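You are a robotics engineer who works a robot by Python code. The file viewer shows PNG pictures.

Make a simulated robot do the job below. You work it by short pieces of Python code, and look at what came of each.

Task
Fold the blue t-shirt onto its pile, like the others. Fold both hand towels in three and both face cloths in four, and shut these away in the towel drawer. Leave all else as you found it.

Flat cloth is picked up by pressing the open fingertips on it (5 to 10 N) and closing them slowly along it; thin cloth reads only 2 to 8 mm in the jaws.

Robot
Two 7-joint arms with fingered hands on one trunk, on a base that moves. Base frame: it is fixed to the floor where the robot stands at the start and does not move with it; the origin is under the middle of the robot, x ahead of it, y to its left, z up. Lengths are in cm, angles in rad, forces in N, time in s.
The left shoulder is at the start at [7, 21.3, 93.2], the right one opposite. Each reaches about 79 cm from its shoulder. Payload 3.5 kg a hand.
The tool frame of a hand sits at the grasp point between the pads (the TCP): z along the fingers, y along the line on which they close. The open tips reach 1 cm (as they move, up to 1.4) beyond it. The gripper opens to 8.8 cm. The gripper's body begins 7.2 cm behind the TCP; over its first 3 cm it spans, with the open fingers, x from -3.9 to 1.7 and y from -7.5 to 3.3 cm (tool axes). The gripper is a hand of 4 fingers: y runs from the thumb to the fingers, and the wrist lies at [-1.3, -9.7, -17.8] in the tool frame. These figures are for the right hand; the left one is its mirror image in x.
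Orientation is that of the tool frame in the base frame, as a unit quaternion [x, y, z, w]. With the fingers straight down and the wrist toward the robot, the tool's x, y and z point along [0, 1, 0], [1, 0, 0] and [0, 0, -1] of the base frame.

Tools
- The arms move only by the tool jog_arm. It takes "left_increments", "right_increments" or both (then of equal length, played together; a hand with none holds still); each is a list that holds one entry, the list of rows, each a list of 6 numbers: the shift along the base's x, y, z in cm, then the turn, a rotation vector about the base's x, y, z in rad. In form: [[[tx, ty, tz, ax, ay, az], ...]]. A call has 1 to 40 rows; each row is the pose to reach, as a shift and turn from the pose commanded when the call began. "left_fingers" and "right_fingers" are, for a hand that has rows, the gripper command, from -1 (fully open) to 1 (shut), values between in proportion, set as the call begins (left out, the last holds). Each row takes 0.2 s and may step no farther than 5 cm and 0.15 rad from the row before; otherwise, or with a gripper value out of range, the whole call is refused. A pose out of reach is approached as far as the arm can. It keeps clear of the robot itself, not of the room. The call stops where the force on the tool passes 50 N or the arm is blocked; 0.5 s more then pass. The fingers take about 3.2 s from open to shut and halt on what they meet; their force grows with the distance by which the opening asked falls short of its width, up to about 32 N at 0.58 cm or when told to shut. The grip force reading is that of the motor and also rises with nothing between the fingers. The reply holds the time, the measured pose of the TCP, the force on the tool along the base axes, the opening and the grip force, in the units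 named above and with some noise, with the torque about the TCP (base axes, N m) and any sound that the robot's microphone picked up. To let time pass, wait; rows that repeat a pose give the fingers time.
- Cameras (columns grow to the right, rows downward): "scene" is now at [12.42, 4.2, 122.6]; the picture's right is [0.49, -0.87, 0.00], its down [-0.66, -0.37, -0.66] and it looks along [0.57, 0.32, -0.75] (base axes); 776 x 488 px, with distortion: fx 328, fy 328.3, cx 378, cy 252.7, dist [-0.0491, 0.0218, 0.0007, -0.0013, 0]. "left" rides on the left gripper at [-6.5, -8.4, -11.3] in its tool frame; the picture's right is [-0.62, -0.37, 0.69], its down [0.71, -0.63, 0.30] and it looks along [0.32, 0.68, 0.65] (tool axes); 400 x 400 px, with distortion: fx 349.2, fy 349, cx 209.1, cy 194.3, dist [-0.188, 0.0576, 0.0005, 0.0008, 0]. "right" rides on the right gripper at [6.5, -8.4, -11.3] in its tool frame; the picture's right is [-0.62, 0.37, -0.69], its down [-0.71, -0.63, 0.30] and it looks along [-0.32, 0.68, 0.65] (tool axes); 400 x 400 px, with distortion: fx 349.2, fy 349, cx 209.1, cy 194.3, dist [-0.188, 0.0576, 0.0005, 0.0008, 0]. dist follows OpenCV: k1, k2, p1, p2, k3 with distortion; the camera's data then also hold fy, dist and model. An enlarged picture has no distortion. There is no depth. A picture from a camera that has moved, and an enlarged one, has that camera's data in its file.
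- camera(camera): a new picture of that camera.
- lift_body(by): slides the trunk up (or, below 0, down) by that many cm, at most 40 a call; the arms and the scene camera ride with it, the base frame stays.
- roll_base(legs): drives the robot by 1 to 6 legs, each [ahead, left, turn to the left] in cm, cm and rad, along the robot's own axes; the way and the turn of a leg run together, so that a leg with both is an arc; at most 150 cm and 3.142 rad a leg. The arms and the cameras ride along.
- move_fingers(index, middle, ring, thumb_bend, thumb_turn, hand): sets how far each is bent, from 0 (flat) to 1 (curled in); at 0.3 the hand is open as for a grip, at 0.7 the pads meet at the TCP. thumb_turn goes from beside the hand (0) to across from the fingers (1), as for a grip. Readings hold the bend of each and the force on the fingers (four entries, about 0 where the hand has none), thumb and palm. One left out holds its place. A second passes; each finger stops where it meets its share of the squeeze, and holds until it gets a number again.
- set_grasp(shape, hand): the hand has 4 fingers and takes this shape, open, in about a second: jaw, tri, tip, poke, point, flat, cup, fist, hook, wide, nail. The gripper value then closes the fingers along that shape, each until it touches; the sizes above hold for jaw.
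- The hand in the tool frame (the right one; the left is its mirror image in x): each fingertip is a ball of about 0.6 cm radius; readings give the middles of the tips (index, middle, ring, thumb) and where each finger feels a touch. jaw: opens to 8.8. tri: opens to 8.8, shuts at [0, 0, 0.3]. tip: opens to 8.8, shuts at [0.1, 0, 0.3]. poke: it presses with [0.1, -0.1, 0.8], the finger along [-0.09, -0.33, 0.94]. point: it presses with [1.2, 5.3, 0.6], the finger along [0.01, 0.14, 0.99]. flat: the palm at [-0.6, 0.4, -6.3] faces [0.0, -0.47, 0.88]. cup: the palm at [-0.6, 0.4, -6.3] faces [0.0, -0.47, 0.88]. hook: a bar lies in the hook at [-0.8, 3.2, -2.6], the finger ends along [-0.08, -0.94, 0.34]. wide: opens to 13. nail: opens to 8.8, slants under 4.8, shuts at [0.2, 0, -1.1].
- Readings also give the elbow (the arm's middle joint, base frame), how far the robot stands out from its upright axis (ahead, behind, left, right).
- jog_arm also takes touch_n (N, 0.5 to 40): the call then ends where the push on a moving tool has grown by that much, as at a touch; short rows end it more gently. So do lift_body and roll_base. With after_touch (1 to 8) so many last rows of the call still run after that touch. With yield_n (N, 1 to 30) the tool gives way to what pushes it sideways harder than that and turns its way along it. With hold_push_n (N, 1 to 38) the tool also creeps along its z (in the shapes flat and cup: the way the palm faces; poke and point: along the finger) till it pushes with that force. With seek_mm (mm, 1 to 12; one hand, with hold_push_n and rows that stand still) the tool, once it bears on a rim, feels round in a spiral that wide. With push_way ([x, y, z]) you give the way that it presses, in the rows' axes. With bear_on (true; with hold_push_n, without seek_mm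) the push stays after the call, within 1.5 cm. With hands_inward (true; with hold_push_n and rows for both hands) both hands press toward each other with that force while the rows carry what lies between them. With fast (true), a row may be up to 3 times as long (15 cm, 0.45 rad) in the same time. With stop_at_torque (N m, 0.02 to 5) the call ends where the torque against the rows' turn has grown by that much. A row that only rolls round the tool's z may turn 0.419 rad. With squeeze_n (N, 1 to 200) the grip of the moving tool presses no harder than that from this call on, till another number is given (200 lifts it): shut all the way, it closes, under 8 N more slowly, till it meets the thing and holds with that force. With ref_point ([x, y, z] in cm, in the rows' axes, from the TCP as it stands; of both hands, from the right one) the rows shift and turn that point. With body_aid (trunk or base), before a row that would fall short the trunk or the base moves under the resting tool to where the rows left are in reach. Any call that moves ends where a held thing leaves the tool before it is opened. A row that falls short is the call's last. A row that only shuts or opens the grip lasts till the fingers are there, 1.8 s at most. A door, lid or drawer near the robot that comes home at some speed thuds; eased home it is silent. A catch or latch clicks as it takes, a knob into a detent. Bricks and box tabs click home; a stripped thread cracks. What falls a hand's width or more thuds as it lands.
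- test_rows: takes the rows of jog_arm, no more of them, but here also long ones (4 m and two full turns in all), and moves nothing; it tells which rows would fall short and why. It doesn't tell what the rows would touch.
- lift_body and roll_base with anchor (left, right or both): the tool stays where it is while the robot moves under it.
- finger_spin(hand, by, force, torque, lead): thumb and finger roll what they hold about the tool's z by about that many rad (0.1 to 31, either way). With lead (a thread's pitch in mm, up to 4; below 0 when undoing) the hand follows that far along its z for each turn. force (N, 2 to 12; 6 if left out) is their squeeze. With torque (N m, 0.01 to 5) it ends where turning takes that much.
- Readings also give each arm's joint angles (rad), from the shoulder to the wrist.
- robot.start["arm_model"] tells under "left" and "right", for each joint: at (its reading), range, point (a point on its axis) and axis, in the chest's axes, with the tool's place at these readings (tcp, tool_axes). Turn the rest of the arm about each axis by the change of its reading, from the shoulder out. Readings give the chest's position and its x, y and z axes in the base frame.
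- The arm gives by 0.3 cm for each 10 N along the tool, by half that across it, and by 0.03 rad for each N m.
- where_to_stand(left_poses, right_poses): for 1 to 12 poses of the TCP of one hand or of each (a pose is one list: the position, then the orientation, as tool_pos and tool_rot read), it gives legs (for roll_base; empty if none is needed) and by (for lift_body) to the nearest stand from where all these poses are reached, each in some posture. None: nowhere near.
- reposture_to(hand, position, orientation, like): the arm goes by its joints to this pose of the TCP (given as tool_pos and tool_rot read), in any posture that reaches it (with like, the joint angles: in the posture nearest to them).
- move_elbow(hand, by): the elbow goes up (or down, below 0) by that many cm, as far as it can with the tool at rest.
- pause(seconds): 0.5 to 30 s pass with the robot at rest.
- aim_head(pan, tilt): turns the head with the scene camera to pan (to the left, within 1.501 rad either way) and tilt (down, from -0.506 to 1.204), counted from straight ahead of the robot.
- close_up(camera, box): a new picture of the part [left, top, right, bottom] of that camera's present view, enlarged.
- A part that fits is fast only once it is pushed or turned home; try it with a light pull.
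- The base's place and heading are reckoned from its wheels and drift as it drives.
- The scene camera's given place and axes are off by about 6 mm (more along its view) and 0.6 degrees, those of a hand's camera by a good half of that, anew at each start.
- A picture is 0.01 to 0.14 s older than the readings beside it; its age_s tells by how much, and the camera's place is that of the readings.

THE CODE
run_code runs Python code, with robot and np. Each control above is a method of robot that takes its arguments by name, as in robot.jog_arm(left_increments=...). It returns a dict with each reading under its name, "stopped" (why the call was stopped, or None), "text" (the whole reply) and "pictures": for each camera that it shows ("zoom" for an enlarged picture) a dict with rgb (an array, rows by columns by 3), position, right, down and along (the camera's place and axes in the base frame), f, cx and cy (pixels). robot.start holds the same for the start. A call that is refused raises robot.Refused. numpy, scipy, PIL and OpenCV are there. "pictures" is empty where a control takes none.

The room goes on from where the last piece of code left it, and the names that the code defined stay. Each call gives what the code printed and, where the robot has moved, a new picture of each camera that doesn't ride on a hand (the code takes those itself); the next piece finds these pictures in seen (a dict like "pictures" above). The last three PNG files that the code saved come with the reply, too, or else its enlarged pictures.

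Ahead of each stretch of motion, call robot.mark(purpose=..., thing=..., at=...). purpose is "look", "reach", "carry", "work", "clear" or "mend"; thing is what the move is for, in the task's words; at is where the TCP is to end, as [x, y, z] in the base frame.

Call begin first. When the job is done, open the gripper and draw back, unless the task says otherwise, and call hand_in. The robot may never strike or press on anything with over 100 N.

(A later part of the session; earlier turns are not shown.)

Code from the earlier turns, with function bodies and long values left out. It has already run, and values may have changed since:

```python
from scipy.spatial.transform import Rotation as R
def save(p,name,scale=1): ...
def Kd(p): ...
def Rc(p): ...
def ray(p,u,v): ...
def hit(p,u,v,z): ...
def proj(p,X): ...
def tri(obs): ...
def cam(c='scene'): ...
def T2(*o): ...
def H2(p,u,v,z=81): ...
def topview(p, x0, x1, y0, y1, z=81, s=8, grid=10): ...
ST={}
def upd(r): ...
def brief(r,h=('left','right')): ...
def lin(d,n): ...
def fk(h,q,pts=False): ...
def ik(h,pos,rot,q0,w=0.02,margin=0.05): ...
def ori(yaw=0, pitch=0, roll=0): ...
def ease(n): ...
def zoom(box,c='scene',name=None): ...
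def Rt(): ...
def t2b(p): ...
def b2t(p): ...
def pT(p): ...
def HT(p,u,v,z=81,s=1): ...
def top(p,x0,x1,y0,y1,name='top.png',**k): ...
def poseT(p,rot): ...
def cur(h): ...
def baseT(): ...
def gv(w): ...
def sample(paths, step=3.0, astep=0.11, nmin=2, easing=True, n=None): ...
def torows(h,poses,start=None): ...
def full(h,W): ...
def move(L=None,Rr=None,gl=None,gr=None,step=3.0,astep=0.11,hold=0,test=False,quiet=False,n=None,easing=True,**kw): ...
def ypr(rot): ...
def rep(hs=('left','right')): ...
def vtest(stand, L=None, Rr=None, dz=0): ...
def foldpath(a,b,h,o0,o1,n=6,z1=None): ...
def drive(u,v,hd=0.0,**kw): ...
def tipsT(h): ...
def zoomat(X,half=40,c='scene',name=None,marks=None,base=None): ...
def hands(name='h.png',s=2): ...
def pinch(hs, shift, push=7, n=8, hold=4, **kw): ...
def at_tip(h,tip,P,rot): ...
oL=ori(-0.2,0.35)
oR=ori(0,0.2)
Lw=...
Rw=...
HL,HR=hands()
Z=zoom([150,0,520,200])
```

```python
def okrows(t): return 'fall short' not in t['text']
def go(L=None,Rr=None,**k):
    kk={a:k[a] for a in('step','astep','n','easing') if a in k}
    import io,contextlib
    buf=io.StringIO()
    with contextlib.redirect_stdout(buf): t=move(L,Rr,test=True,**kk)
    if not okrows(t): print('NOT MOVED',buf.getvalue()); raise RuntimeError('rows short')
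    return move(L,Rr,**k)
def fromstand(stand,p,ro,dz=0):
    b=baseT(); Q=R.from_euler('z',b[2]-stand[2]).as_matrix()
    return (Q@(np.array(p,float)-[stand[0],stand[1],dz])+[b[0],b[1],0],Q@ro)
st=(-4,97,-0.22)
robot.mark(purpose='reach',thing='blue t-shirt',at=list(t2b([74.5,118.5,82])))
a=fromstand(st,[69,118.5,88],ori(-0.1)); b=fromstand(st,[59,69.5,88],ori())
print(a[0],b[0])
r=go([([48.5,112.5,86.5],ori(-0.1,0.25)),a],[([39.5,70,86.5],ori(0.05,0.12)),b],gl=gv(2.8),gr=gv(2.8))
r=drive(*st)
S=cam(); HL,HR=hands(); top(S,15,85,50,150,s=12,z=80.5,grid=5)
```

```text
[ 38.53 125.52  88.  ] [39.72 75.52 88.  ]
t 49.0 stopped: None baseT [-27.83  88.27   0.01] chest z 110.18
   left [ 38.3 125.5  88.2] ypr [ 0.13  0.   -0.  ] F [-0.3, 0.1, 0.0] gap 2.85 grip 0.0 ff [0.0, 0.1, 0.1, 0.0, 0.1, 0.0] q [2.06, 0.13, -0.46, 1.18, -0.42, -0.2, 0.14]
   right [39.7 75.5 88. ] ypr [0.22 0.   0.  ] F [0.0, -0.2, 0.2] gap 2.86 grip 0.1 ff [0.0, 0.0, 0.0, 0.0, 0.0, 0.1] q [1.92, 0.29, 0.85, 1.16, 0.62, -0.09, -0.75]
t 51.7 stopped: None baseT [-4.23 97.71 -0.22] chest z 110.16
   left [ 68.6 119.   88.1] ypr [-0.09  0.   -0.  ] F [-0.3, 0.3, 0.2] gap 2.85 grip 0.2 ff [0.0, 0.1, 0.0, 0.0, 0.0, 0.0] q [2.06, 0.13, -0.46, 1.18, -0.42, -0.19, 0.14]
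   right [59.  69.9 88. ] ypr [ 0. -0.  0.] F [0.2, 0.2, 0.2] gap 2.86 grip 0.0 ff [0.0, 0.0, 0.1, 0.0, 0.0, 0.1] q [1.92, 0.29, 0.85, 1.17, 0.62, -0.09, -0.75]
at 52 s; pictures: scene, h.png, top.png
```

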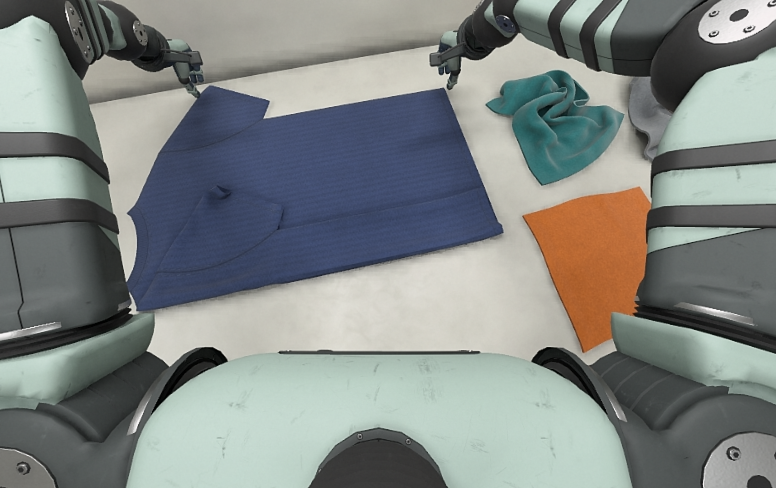

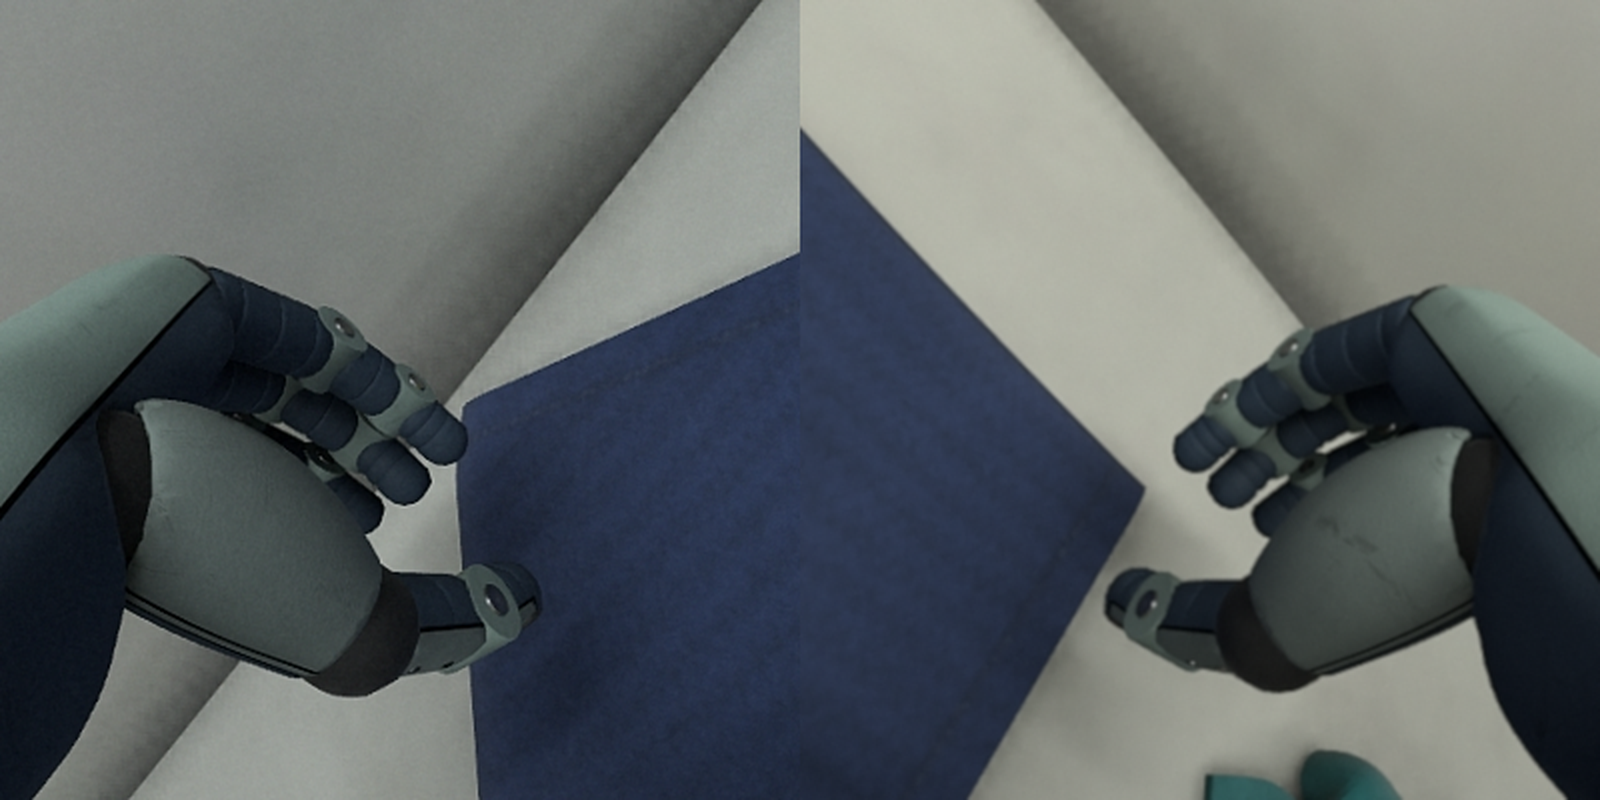

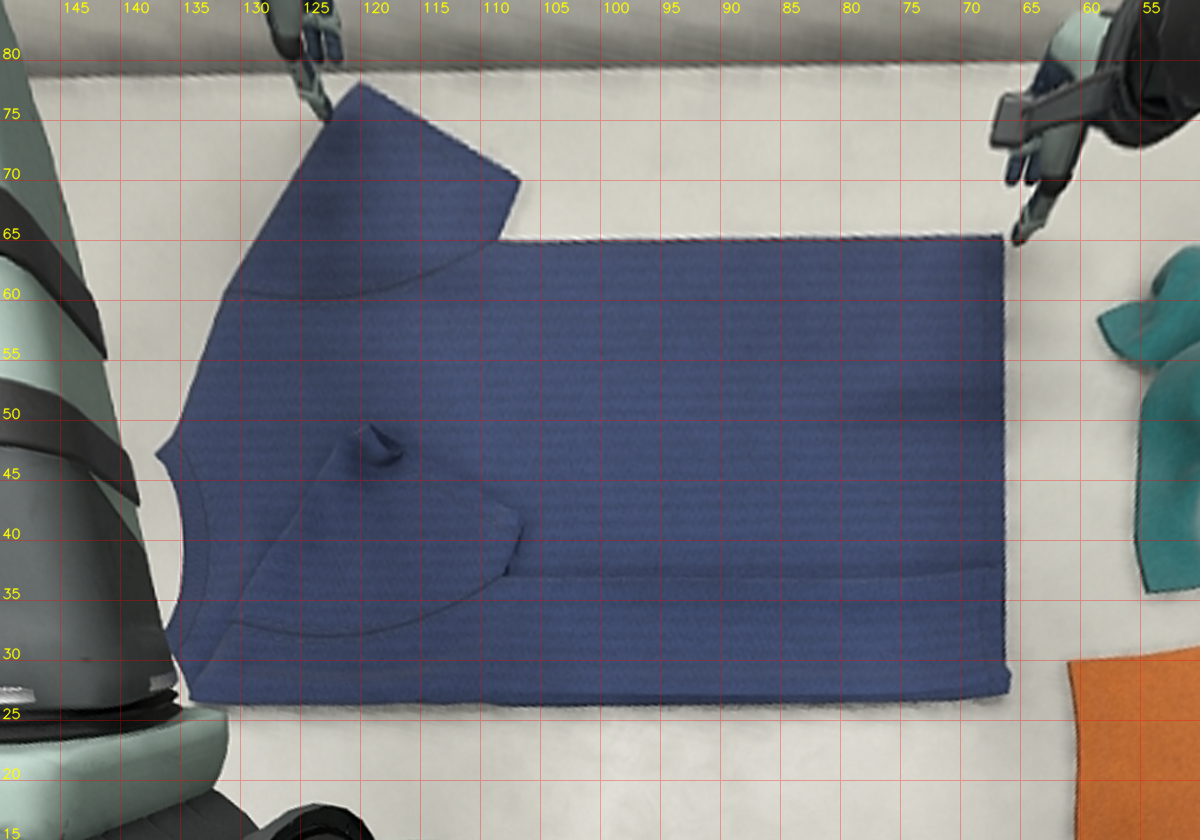

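```python
print('tip',HT(HL,464,406,80.4,2),HT(HL,798,255,80.4,2),HT(HL,478,798,80.4,2),'table edge',HT(HL,600,215,80,2))
print('hem',HT(HR,1144-800,489,80.3,2),HT(HR,2,130,80.3,2),HT(HR,970-800,798,80.3,2))
```

```text
tip [ 77.7 119.7  80.4] [ 70.8 108.7  80.4] [ 66.4 127.6  80.4] table edge [ 78.6 110.9  80. ]
hem [64.2 67.5 80.3] [64.1 83.7 80.3] [52.9 67.2 80.3]
at 52 s; pictures: none, as the robot has not moved
```

```python
def press(hs,dz=-1.0,push=7,hold=5):
    args={}
    for h in hs:
        args[h+'_increments']=[[[0,0,dz/2,0,0,0]]+[[0,0,dz,0,0,0]]*hold]
    r=upd(robot.jog_arm(**args,hold_push_n=push)); rep(hs); return r
Lw=[([73.5,119,85],ori(-0.1)),([74.3,119,82.0],ori(-0.1))]
Rw=[([61,70,85],ori()),([61.4,70,81.9],ori())]
r=go(Lw,Rw,step=2.2)
r=press(('left','right'),-0.6)
HL,HR=hands('h1.png')
robot.mark(purpose='work',thing='blue t-shirt',at=list(t2b([34,119,84])))
r=pinch(('left','right'),dict(left=(-1.3,0.1),right=(-1.3,0)),n=5,hold=3)
HL,HR=hands('h2.png')
```

```text
t 53.2 stopped: None baseT [-4.23 97.72 -0.22] chest z 110.16
   left [ 74.5 119.   81.9] ypr [-0.09 -0.   -0.01] F [-0.3, 0.3, -0.1] gap 2.85 grip 0.0 ff [0.1, 0.1, 0.1, 0.0, 0.1, 0.1] q [1.6, 0.29, -0.27, 0.41, -0.36, -0.49, 0.2]
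   right [61.5 70.  81.9] ypr [ 0. -0.  0.] F [0.0, 0.0, 0.2] gap 2.86 grip 0.1 ff [0.1, 0.0, 0.0, 0.1, 0.1, 0.0] q [1.74, 0.19, 0.81, 0.92, 0.52, -0.13, -0.78]
t 55.1 stopped: None baseT [-4.23 97.72 -0.22] chest z 110.17
   left [ 74.5 119.   81.3] ypr [-0.1   0.01 -0.01] F [-0.5, 0.3, 7.6] gap 2.75 grip 0.0 ff [0.0, 0.0, 0.0, 0.1, 0.0, 0.0] q [1.55, 0.3, -0.22, 0.33, -0.34, -0.52, 0.18]
   right [61.5 70.  81. ] ypr [0. 0. 0.] F [-0.1, -0.4, 7.7] gap 2.74 grip 0.0 ff [0.0, 0.0, 0.1, 0.1, 0.0, 0.0] q [1.71, 0.18, 0.8, 0.89, 0.5, -0.14, -0.78]
  >> left_mean force: [-0.58, 0.19, 7.48]
  >> right_mean force: [-0.59, -0.37, 8.24]
t 57.2 stopped: None baseT [-4.23 97.72 -0.22] chest z 110.17
   left [ 73.1 119.   81.3] ypr [-0.1   0.01 -0.  ] F [2.9, -4.7, 2.1] gap 0.0 grip 31.6 ff [0.0, 0.0, 0.1, 0.1, 0.0, 0.1] q [1.7, 0.24, -0.35, 0.64, -0.38, -0.34, 0.21]
   right [60.2 70.1 81.2] ypr [0.   0.01 0.  ] F [0.0, 0.1, 7.5] gap 0.0 grip 31.8 ff [0.0, 0.0, 0.0, 0.0, 0.0, 0.0] q [1.75, 0.22, 0.8, 1.01, 0.5, -0.07, -0.76]
  >> left_mean force: [0.02, 0.18, 7.2]
  >> right_mean force: [0.58, 0.13, 7.52]
at 58 s; pictures: scene, h1.png, h2.png
```

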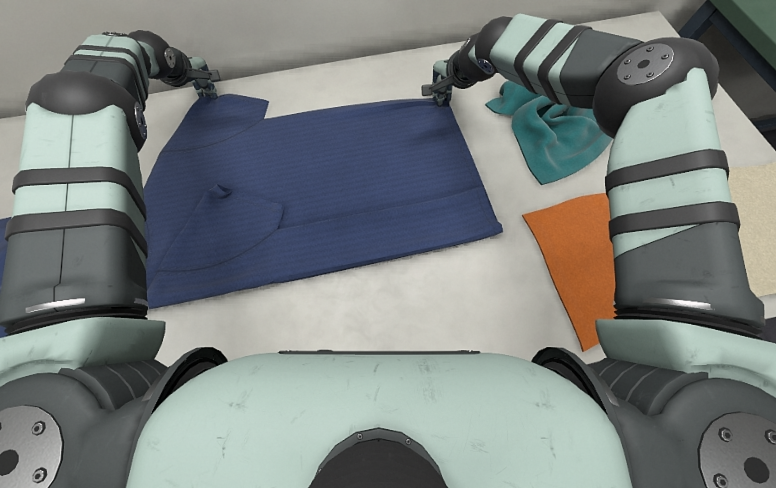

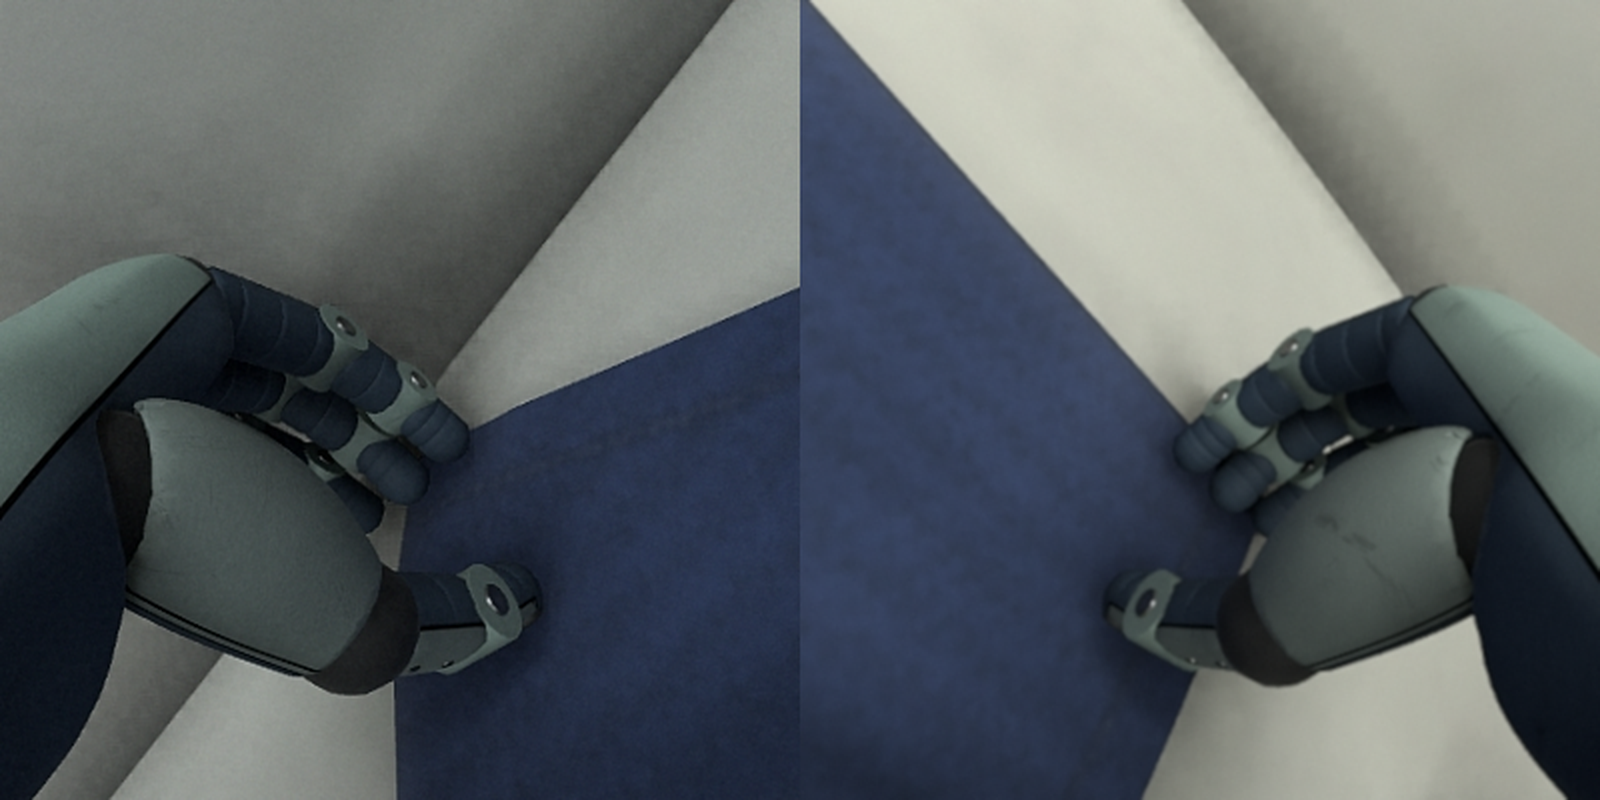

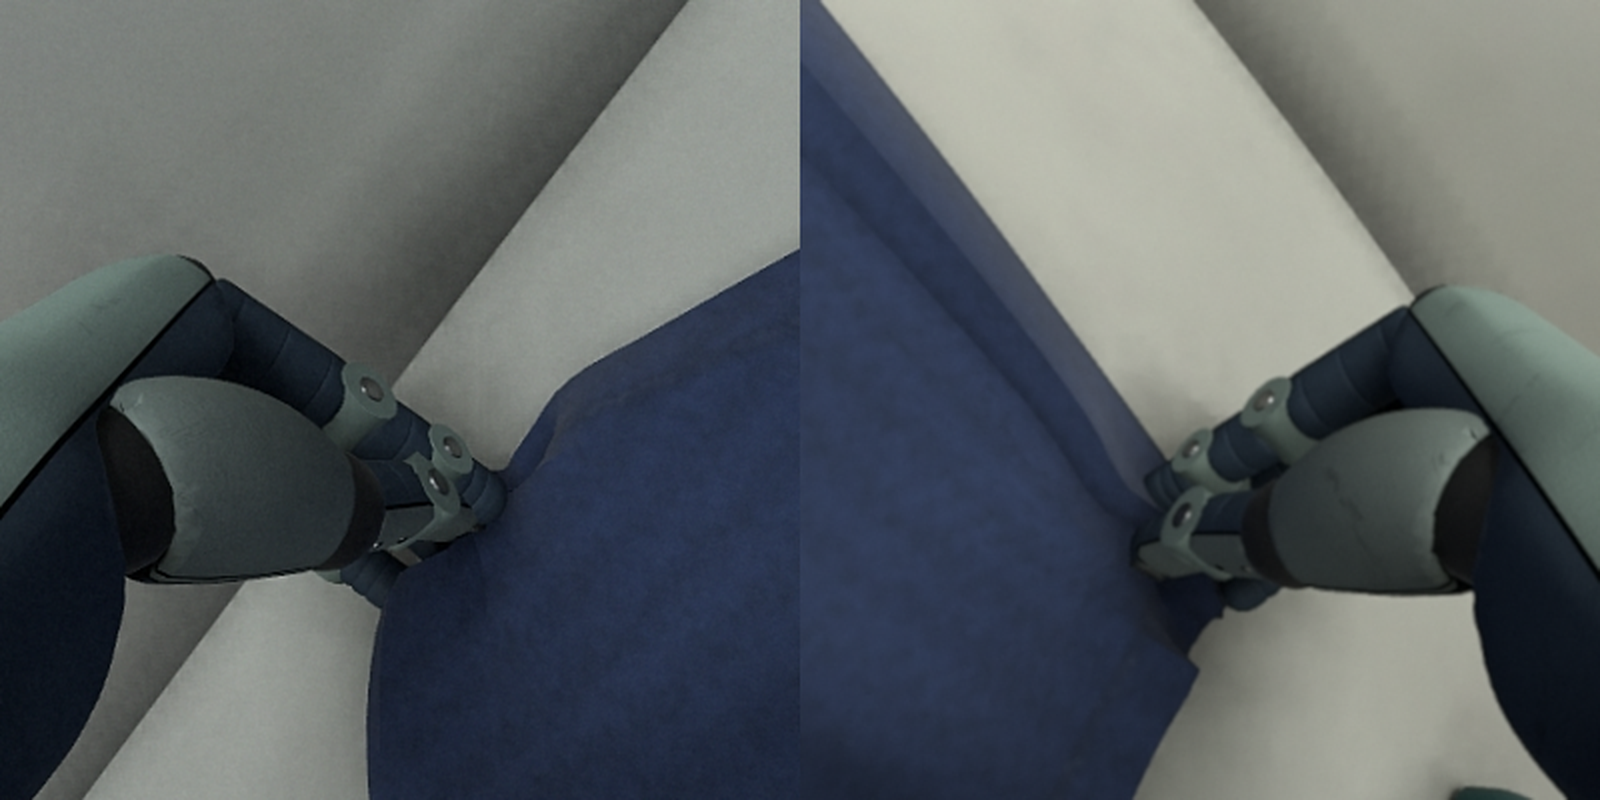

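```python
print(ST['left_fingertips'],ST['left_bend'],ST['right_fingertips'],ST['right_bend'])
Lw=[([72.2,119,84.5],ori(-0.1)),([70,119,88.5],ori(-0.1,0.05))]
Rw=[([60,70.1,82.6],ori()),([59.2,70.1,84.0],ori(0,0.05))]
r=go(Lw,Rw,step=2.0)
print(ST['left_fingertips'],ST['left_bend'],ST['right_fingertips'],ST['right_bend'])
HL,HR=hands('h2.png')
Z=zoom([150,20,500,200],name='z.png')
```

```text
[[-0.58, 0.34, 0.36], [1.0, 0.2, 0.33], [2.33, -0.08, -0.01], [0.12, -0.05, 0.31]] [0.69, 0.71, 0.72, 0.7, 1.0] [[0.62, 0.5, 0.41], [-0.87, 0.28, 0.48], [-2.26, -0.07, -0.04], [0.04, -0.7, 0.38]] [0.66, 0.7, 0.72, 0.32, 1.0]
t 61.6 stopped: None baseT [-4.23 97.72 -0.22] chest z 110.17
   left [ 69.9 119.   88. ] ypr [-0.1   0.04  0.  ] F [-0.1, 0.2, 0.3] gap 0.0 grip 3.4 ff [0.1, 0.0, 0.0, 0.0, 0.0, 0.0] q [2.03, 0.14, -0.46, 1.13, -0.41, -0.16, 0.14]
   right [59.1 70.  83.6] ypr [-0.01  0.04 -0.01] F [-0.4, 0.2, 0.0] gap 0.0 grip 31.5 ff [0.0, 0.0, 0.0, 0.0, 0.0, 0.0] q [1.84, 0.29, 0.81, 1.19, 0.52, 0.02, -0.73]
[[-0.69, 0.12, 0.3], [0.98, 0.08, 0.28], [2.25, 0.18, -0.01], [0.12, 0.59, -0.11]] [0.71, 0.71, 0.71, 0.7, 1.0] [[0.47, 0.57, 0.37], [-0.89, 0.31, 0.4], [-2.26, -0.07, -0.04], [0.04, -0.58, 0.4]] [0.66, 0.7, 0.72, 0.32, 1.0]
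at 63 s; pictures: scene, h2.png, z.png
```

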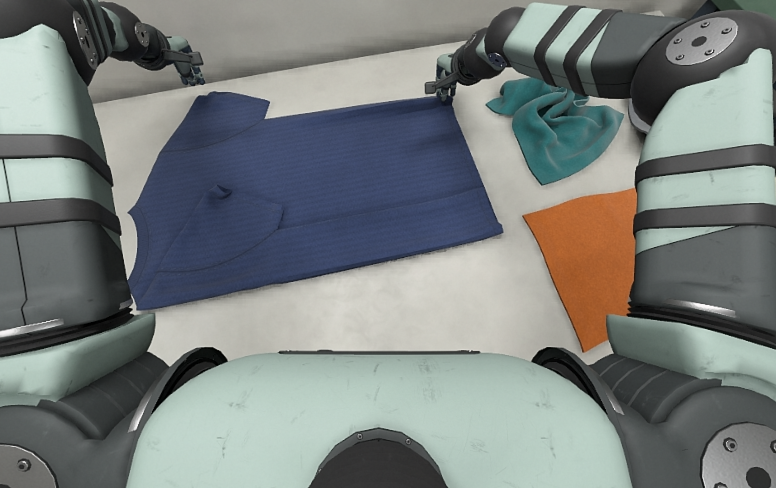

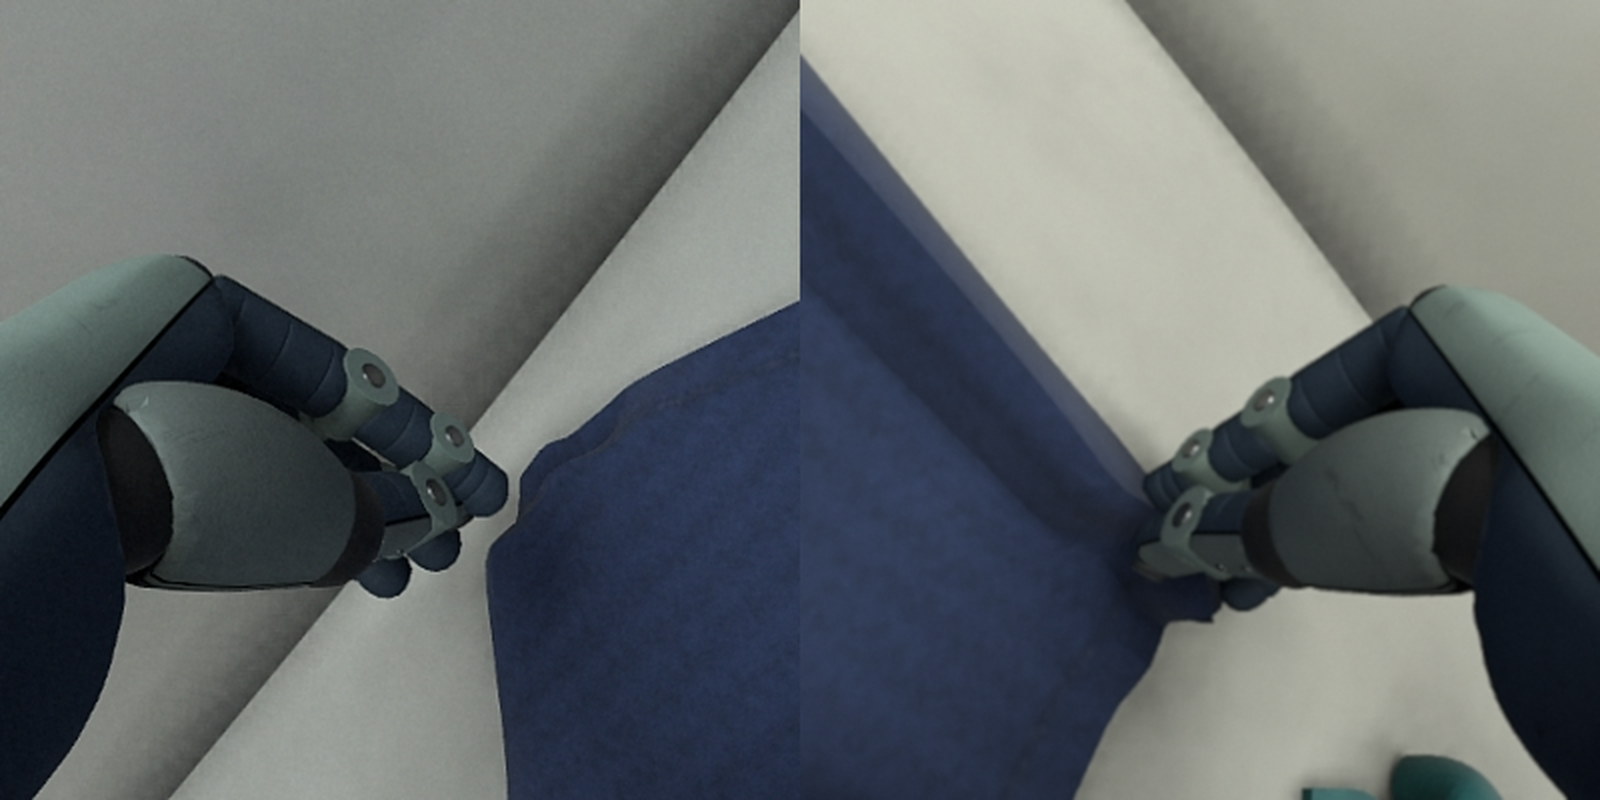

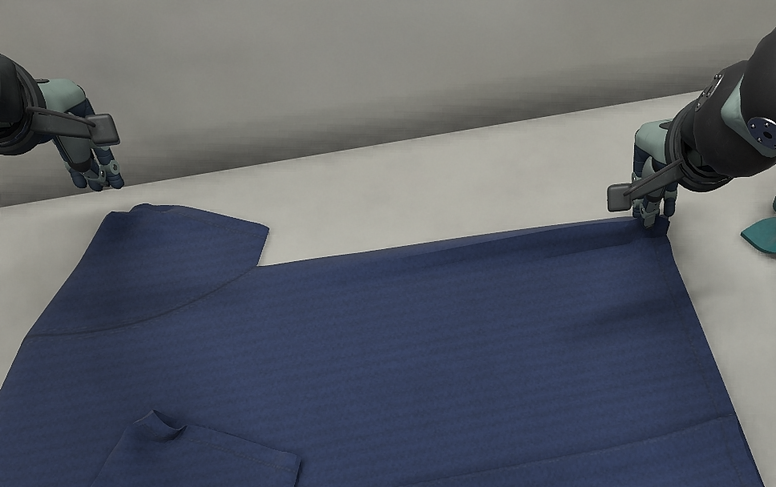

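```python
zl=robot.close_up(camera='left',box=[210,140,400,330])['pictures']['zoom']; save(zl,'z1.png')
z2=zoom([170,70,280,140],name='z2.png')
for u,v in((490,550),(522,520),(524,475),(560,440),(640,380),(798,302),(508,798)): print(HT(HL,u,v,80.6,2))
```

```text
[ 74.  122.2  80.6]
[ 73.8 120.6  80.6]
[ 75.  119.6  80.6]
[ 74.7 117.8  80.6]
[ 73.8 114.6  80.6]
[ 71.2 110.   80.6]
[ 67.3 126.4  80.6]
at 63 s; pictures: z1.png, z2.png
```

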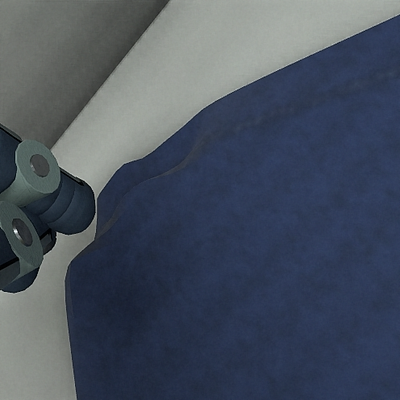

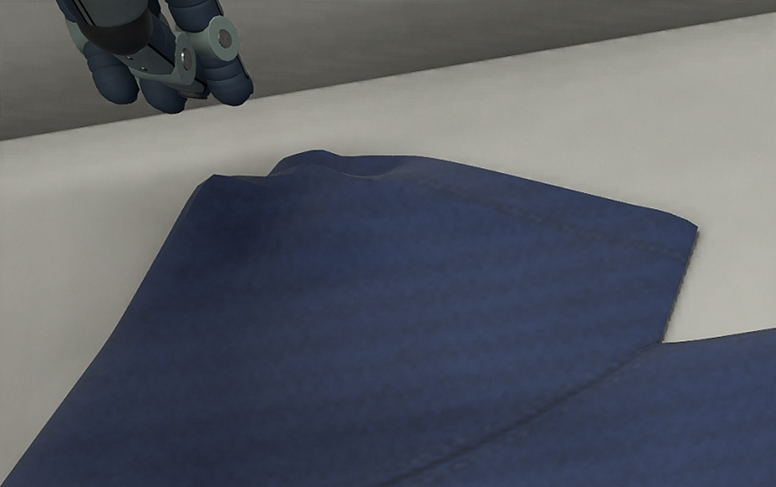

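```python
robot.mark(purpose='mend',thing='blue t-shirt',at=list(t2b([72.3,119.2,81.3])))
r=go([([71.8,119.2,85],ori(-0.1)),([72.3,119.2,82.2],ori(-0.1))],None,gl=gv(4.6),n=8)
r=press(('left',),-0.7)
HL,HR=hands('h1.png')
r=pinch(('left',),dict(left=(-1.2,0.1)),n=8,hold=3,squeeze_n=18)
print(ST['left_fingertips'],ST['left_bend'])
HL,HR=hands('h2.png')
```

```text
t 66.2 stopped: None baseT [-4.23 97.72 -0.22] chest z 110.17
   left [ 72.3 119.3  82.2] ypr [-0.1  0.  -0. ] F [-0.1, 0.1, 0.0] gap 4.66 grip 0.1 ff [0.1, 0.0, 0.0, 0.0, 0.1, 0.1] q [1.78, 0.22, -0.38, 0.78, -0.39, -0.29, 0.18]
t 67.9 stopped: None baseT [-4.23 97.72 -0.22] chest z 110.19
   left [ 72.4 119.2  81.3] ypr [-0.1   0.01 -0.  ] F [-0.5, 1.0, 8.5] gap 4.7 grip 0.0 ff [0.0, 0.1, 0.0, 0.0, 0.1, 0.1] q [1.74, 0.23, -0.37, 0.75, -0.38, -0.28, 0.18]
  >> left_mean force: [-0.58, 0.99, 7.6]
  >> right_mean force: [0.0, 0.26, 0.04]
t 70.6 stopped: None baseT [-4.23 97.72 -0.22] chest z 110.18
   left [ 71.1 119.3  81.3] ypr [-0.1   0.01 -0.  ] F [-1.7, -0.3, 7.1] gap 0.0 grip 18.0 ff [0.0, 0.0, 0.0, 0.0, 0.0, 0.1] q [1.8, 0.21, -0.39, 0.88, -0.38, -0.22, 0.16]
  >> left_mean force: [-1.25, -0.08, 7.38]
  >> right_mean force: [-0.05, 0.23, 0.13]
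[[-0.6, 0.04, 0.26], [1.03, 0.08, 0.35], [2.31, -0.08, 0.18], [0.06, -1.15, 0.36]] [0.71, 0.71, 0.72, 0.67, 1.0]
at 71 s; pictures: scene, h1.png, h2.png
```

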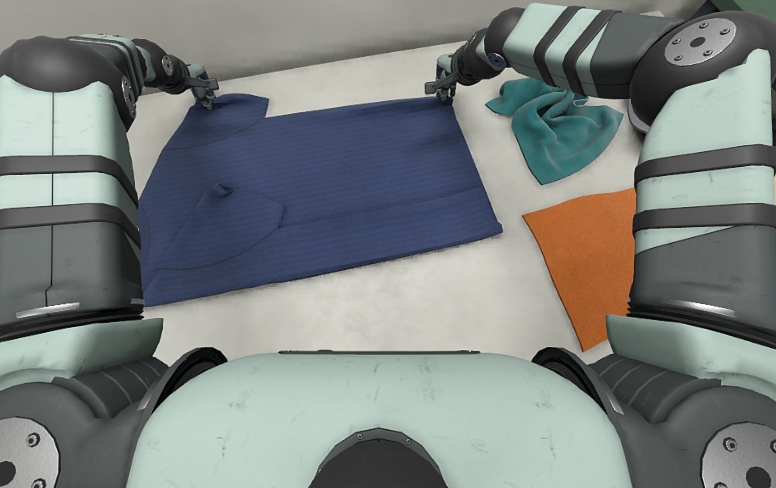

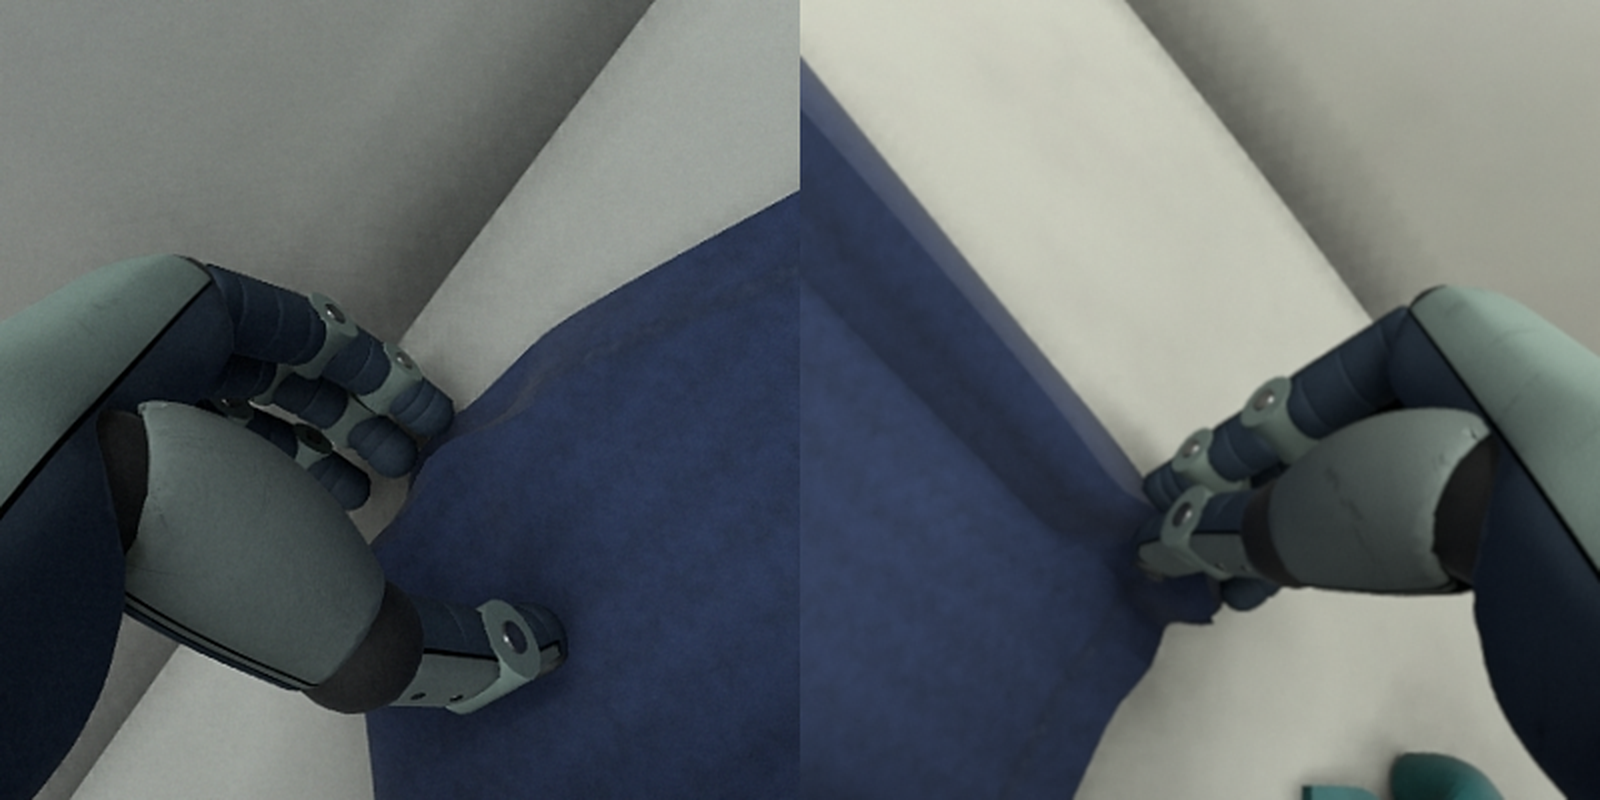

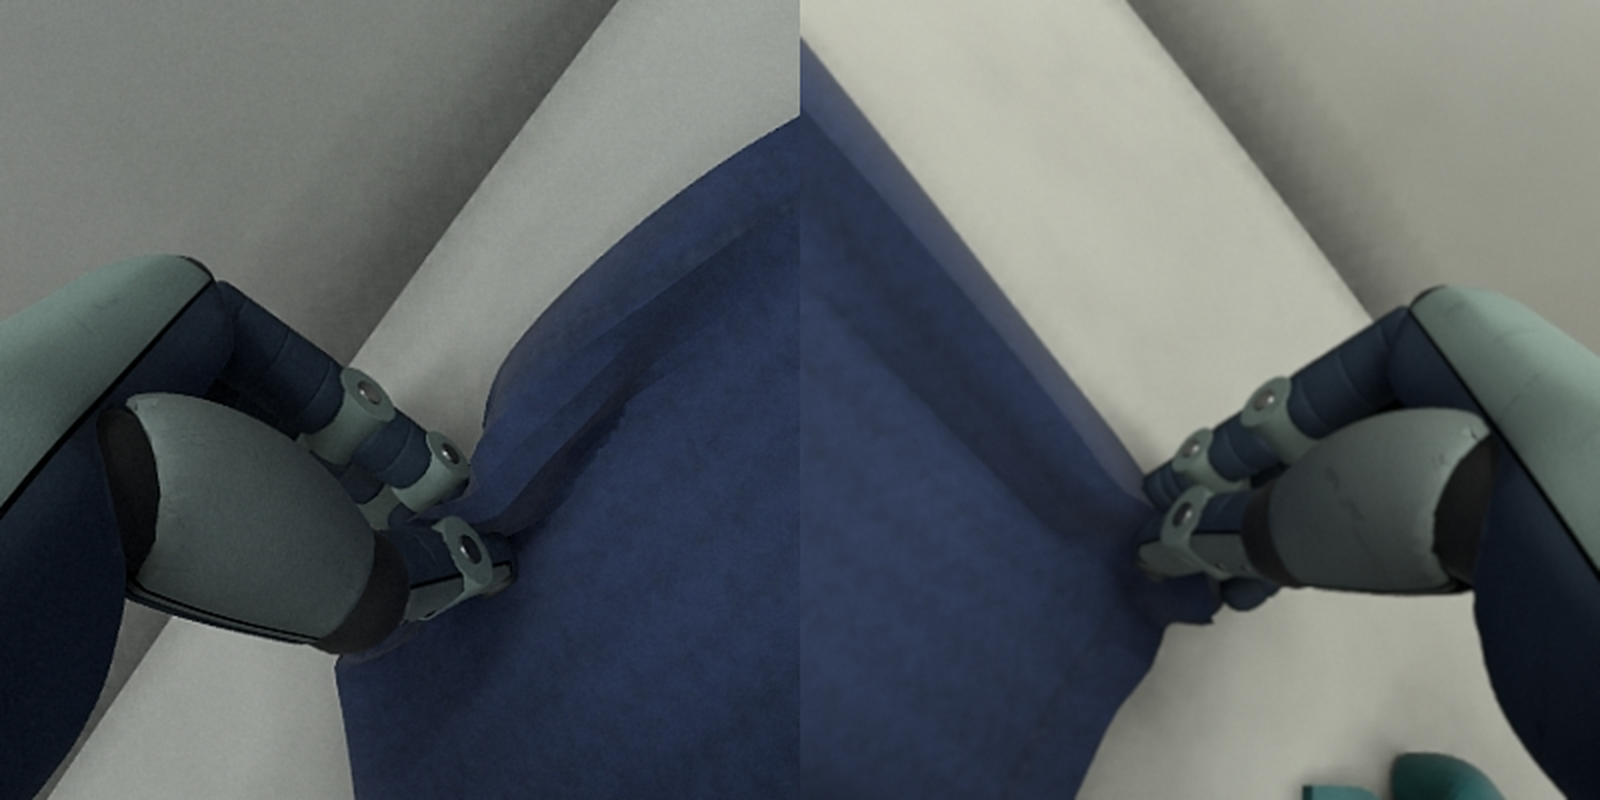

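```python
robot.mark(purpose='work',thing='blue t-shirt',at=list(t2b([38,119.3,84])))
Lw=[([69.5,119.3,86.5],ori(-0.1)),([63,119.3,93],ori(-0.05,0.1)),([53.5,119.3,96],ori(0,0.2))]
Rw=[([58.6,70.0,84.2],ori(0,0.06)),([56.5,70.0,85.9],ori(0,0.12)),([53.5,70.0,86.6],ori(0,0.2))]
r=go(Lw,Rw,step=2.5)
HL,HR=hands('h2.png')
Lw=[([53.5,119.3,96],ori(0,0.2)),([45,119.3,93.5],ori(0,0.3)),([37.8,119.3,84],ori(0,0.5))]
Rw=[([53.5,70,86.6],ori(0,0.2)),([50,70,85.7],ori(0,0.3)),([47.8,70,83.5],ori(0,0.5))]
for st in((-14,94,0),(-17,92,0),(-20,92,0)): print(st,vtest(st,Lw,Rw))
```

```text
t 74.7 stopped: None baseT [-4.23 97.72 -0.22] chest z 110.21
   left [ 53.4 119.4  95.5] ypr [ 0.01  0.19 -0.  ] F [-0.2, 0.1, -0.3] gap 0.0 grip 17.8 ff [0.0, 0.0, 0.0, 0.0, 0.0, 0.1] q [2.58, -0.1, -0.56, 2.14, -0.42, 0.32, -0.01]
   right [53.5 70.  86.6] ypr [0.   0.2  0.01] F [0.2, 0.2, 0.1] gap 0.0 grip 32.4 ff [0.0, 0.0, 0.0, 0.1, 0.1, 0.0] q [1.99, 0.52, 0.78, 1.68, 0.44, 0.36, -0.7]
(-14, 94, 0) ['every row is in reach']
(-17, 92, 0) ['every row is in reach']
(-20, 92, 0) ['every row is in reach']
at 76 s; pictures: scene, h2.png
```

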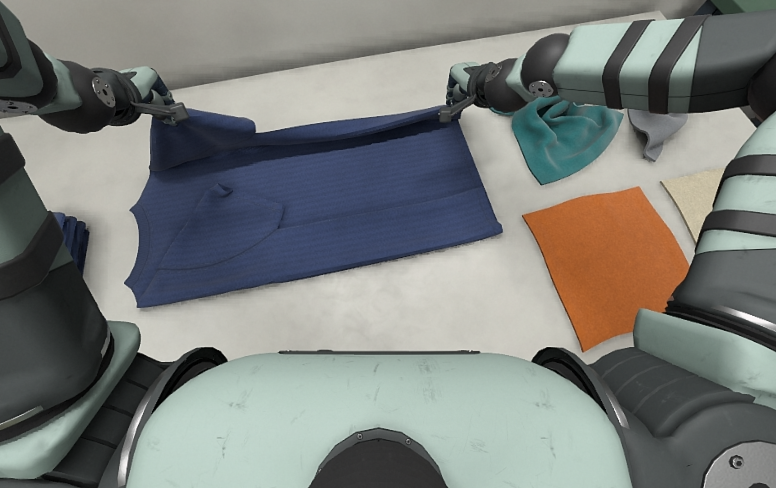

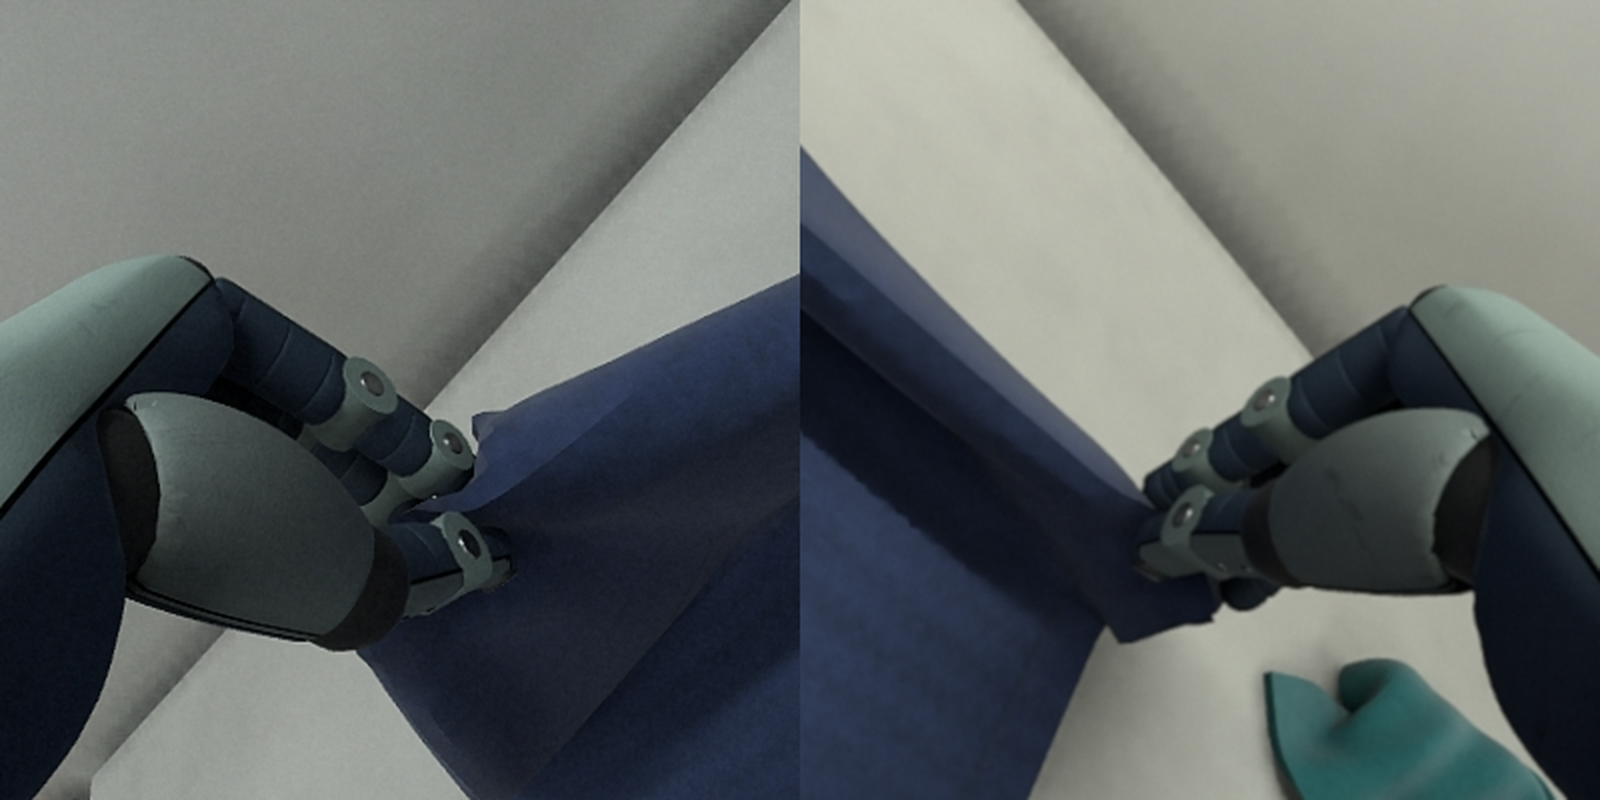

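```python
r=drive(-18.5,93,0,anchor='both')
Lw=[([46,119.3,94],ori(0,0.3)),([40.5,119.3,89],ori(0,0.42)),([38,119.3,84.2],ori(0,0.5))]
Rw=[([51,70,86.1],ori(0,0.3)),([49,70,84.8],ori(0,0.42)),([48.2,70,83.4],ori(0,0.5))]
r=go(Lw,Rw,step=2.2)
HL,HR=hands('h2.png')
Z=zoom([140,30,560,230]); top(Z,15,70,55,145,s=12,z=80.8,grid=5)
```

```text
t 79.6 stopped: None baseT [-18.4   92.44  -0.  ] chest z 110.12
   left [ 53.5 119.2  95.4] ypr [0.01 0.19 0.  ] F [-0.4, -0.1, -0.6] gap 0.0 grip 18.1 ff [0.0, 0.0, 0.1, 0.0, 0.0, 0.0] q [2.15, -0.03, -0.38, 1.17, -0.35, -0.12, 0.18]
   right [53.4 69.8 86.5] ypr [0.   0.2  0.01] F [0.1, 0.1, -0.1] gap 0.0 grip 32.1 ff [0.1, 0.0, 0.0, 0.0, 0.0, 0.0] q [1.85, 0.43, 0.78, 1.14, 0.44, 0.12, -0.71]
t 83.0 stopped: None baseT [-18.4   92.44  -0.  ] chest z 110.14
   left [ 38.  119.3  84.2] ypr [0.  0.5 0. ] F [-0.3, 0.3, -0.4] gap 0.0 grip 18.3 ff [0.0, 0.1, 0.0, 0.1, 0.1, 0.0] q [2.1, -0.03, -0.38, 2.01, -0.57, 1.02, -0.24]
   right [48.1 70.  83.5] ypr [-0.   0.5  0. ] F [0.0, -0.3, 0.2] gap 0.0 grip 32.3 ff [0.0, 0.1, 0.0, 0.1, 0.1, 0.0] q [1.84, 0.6, 0.63, 1.6, 0.02, 0.72, -0.83]
at 83 s; pictures: scene, h2.png, top.png
```

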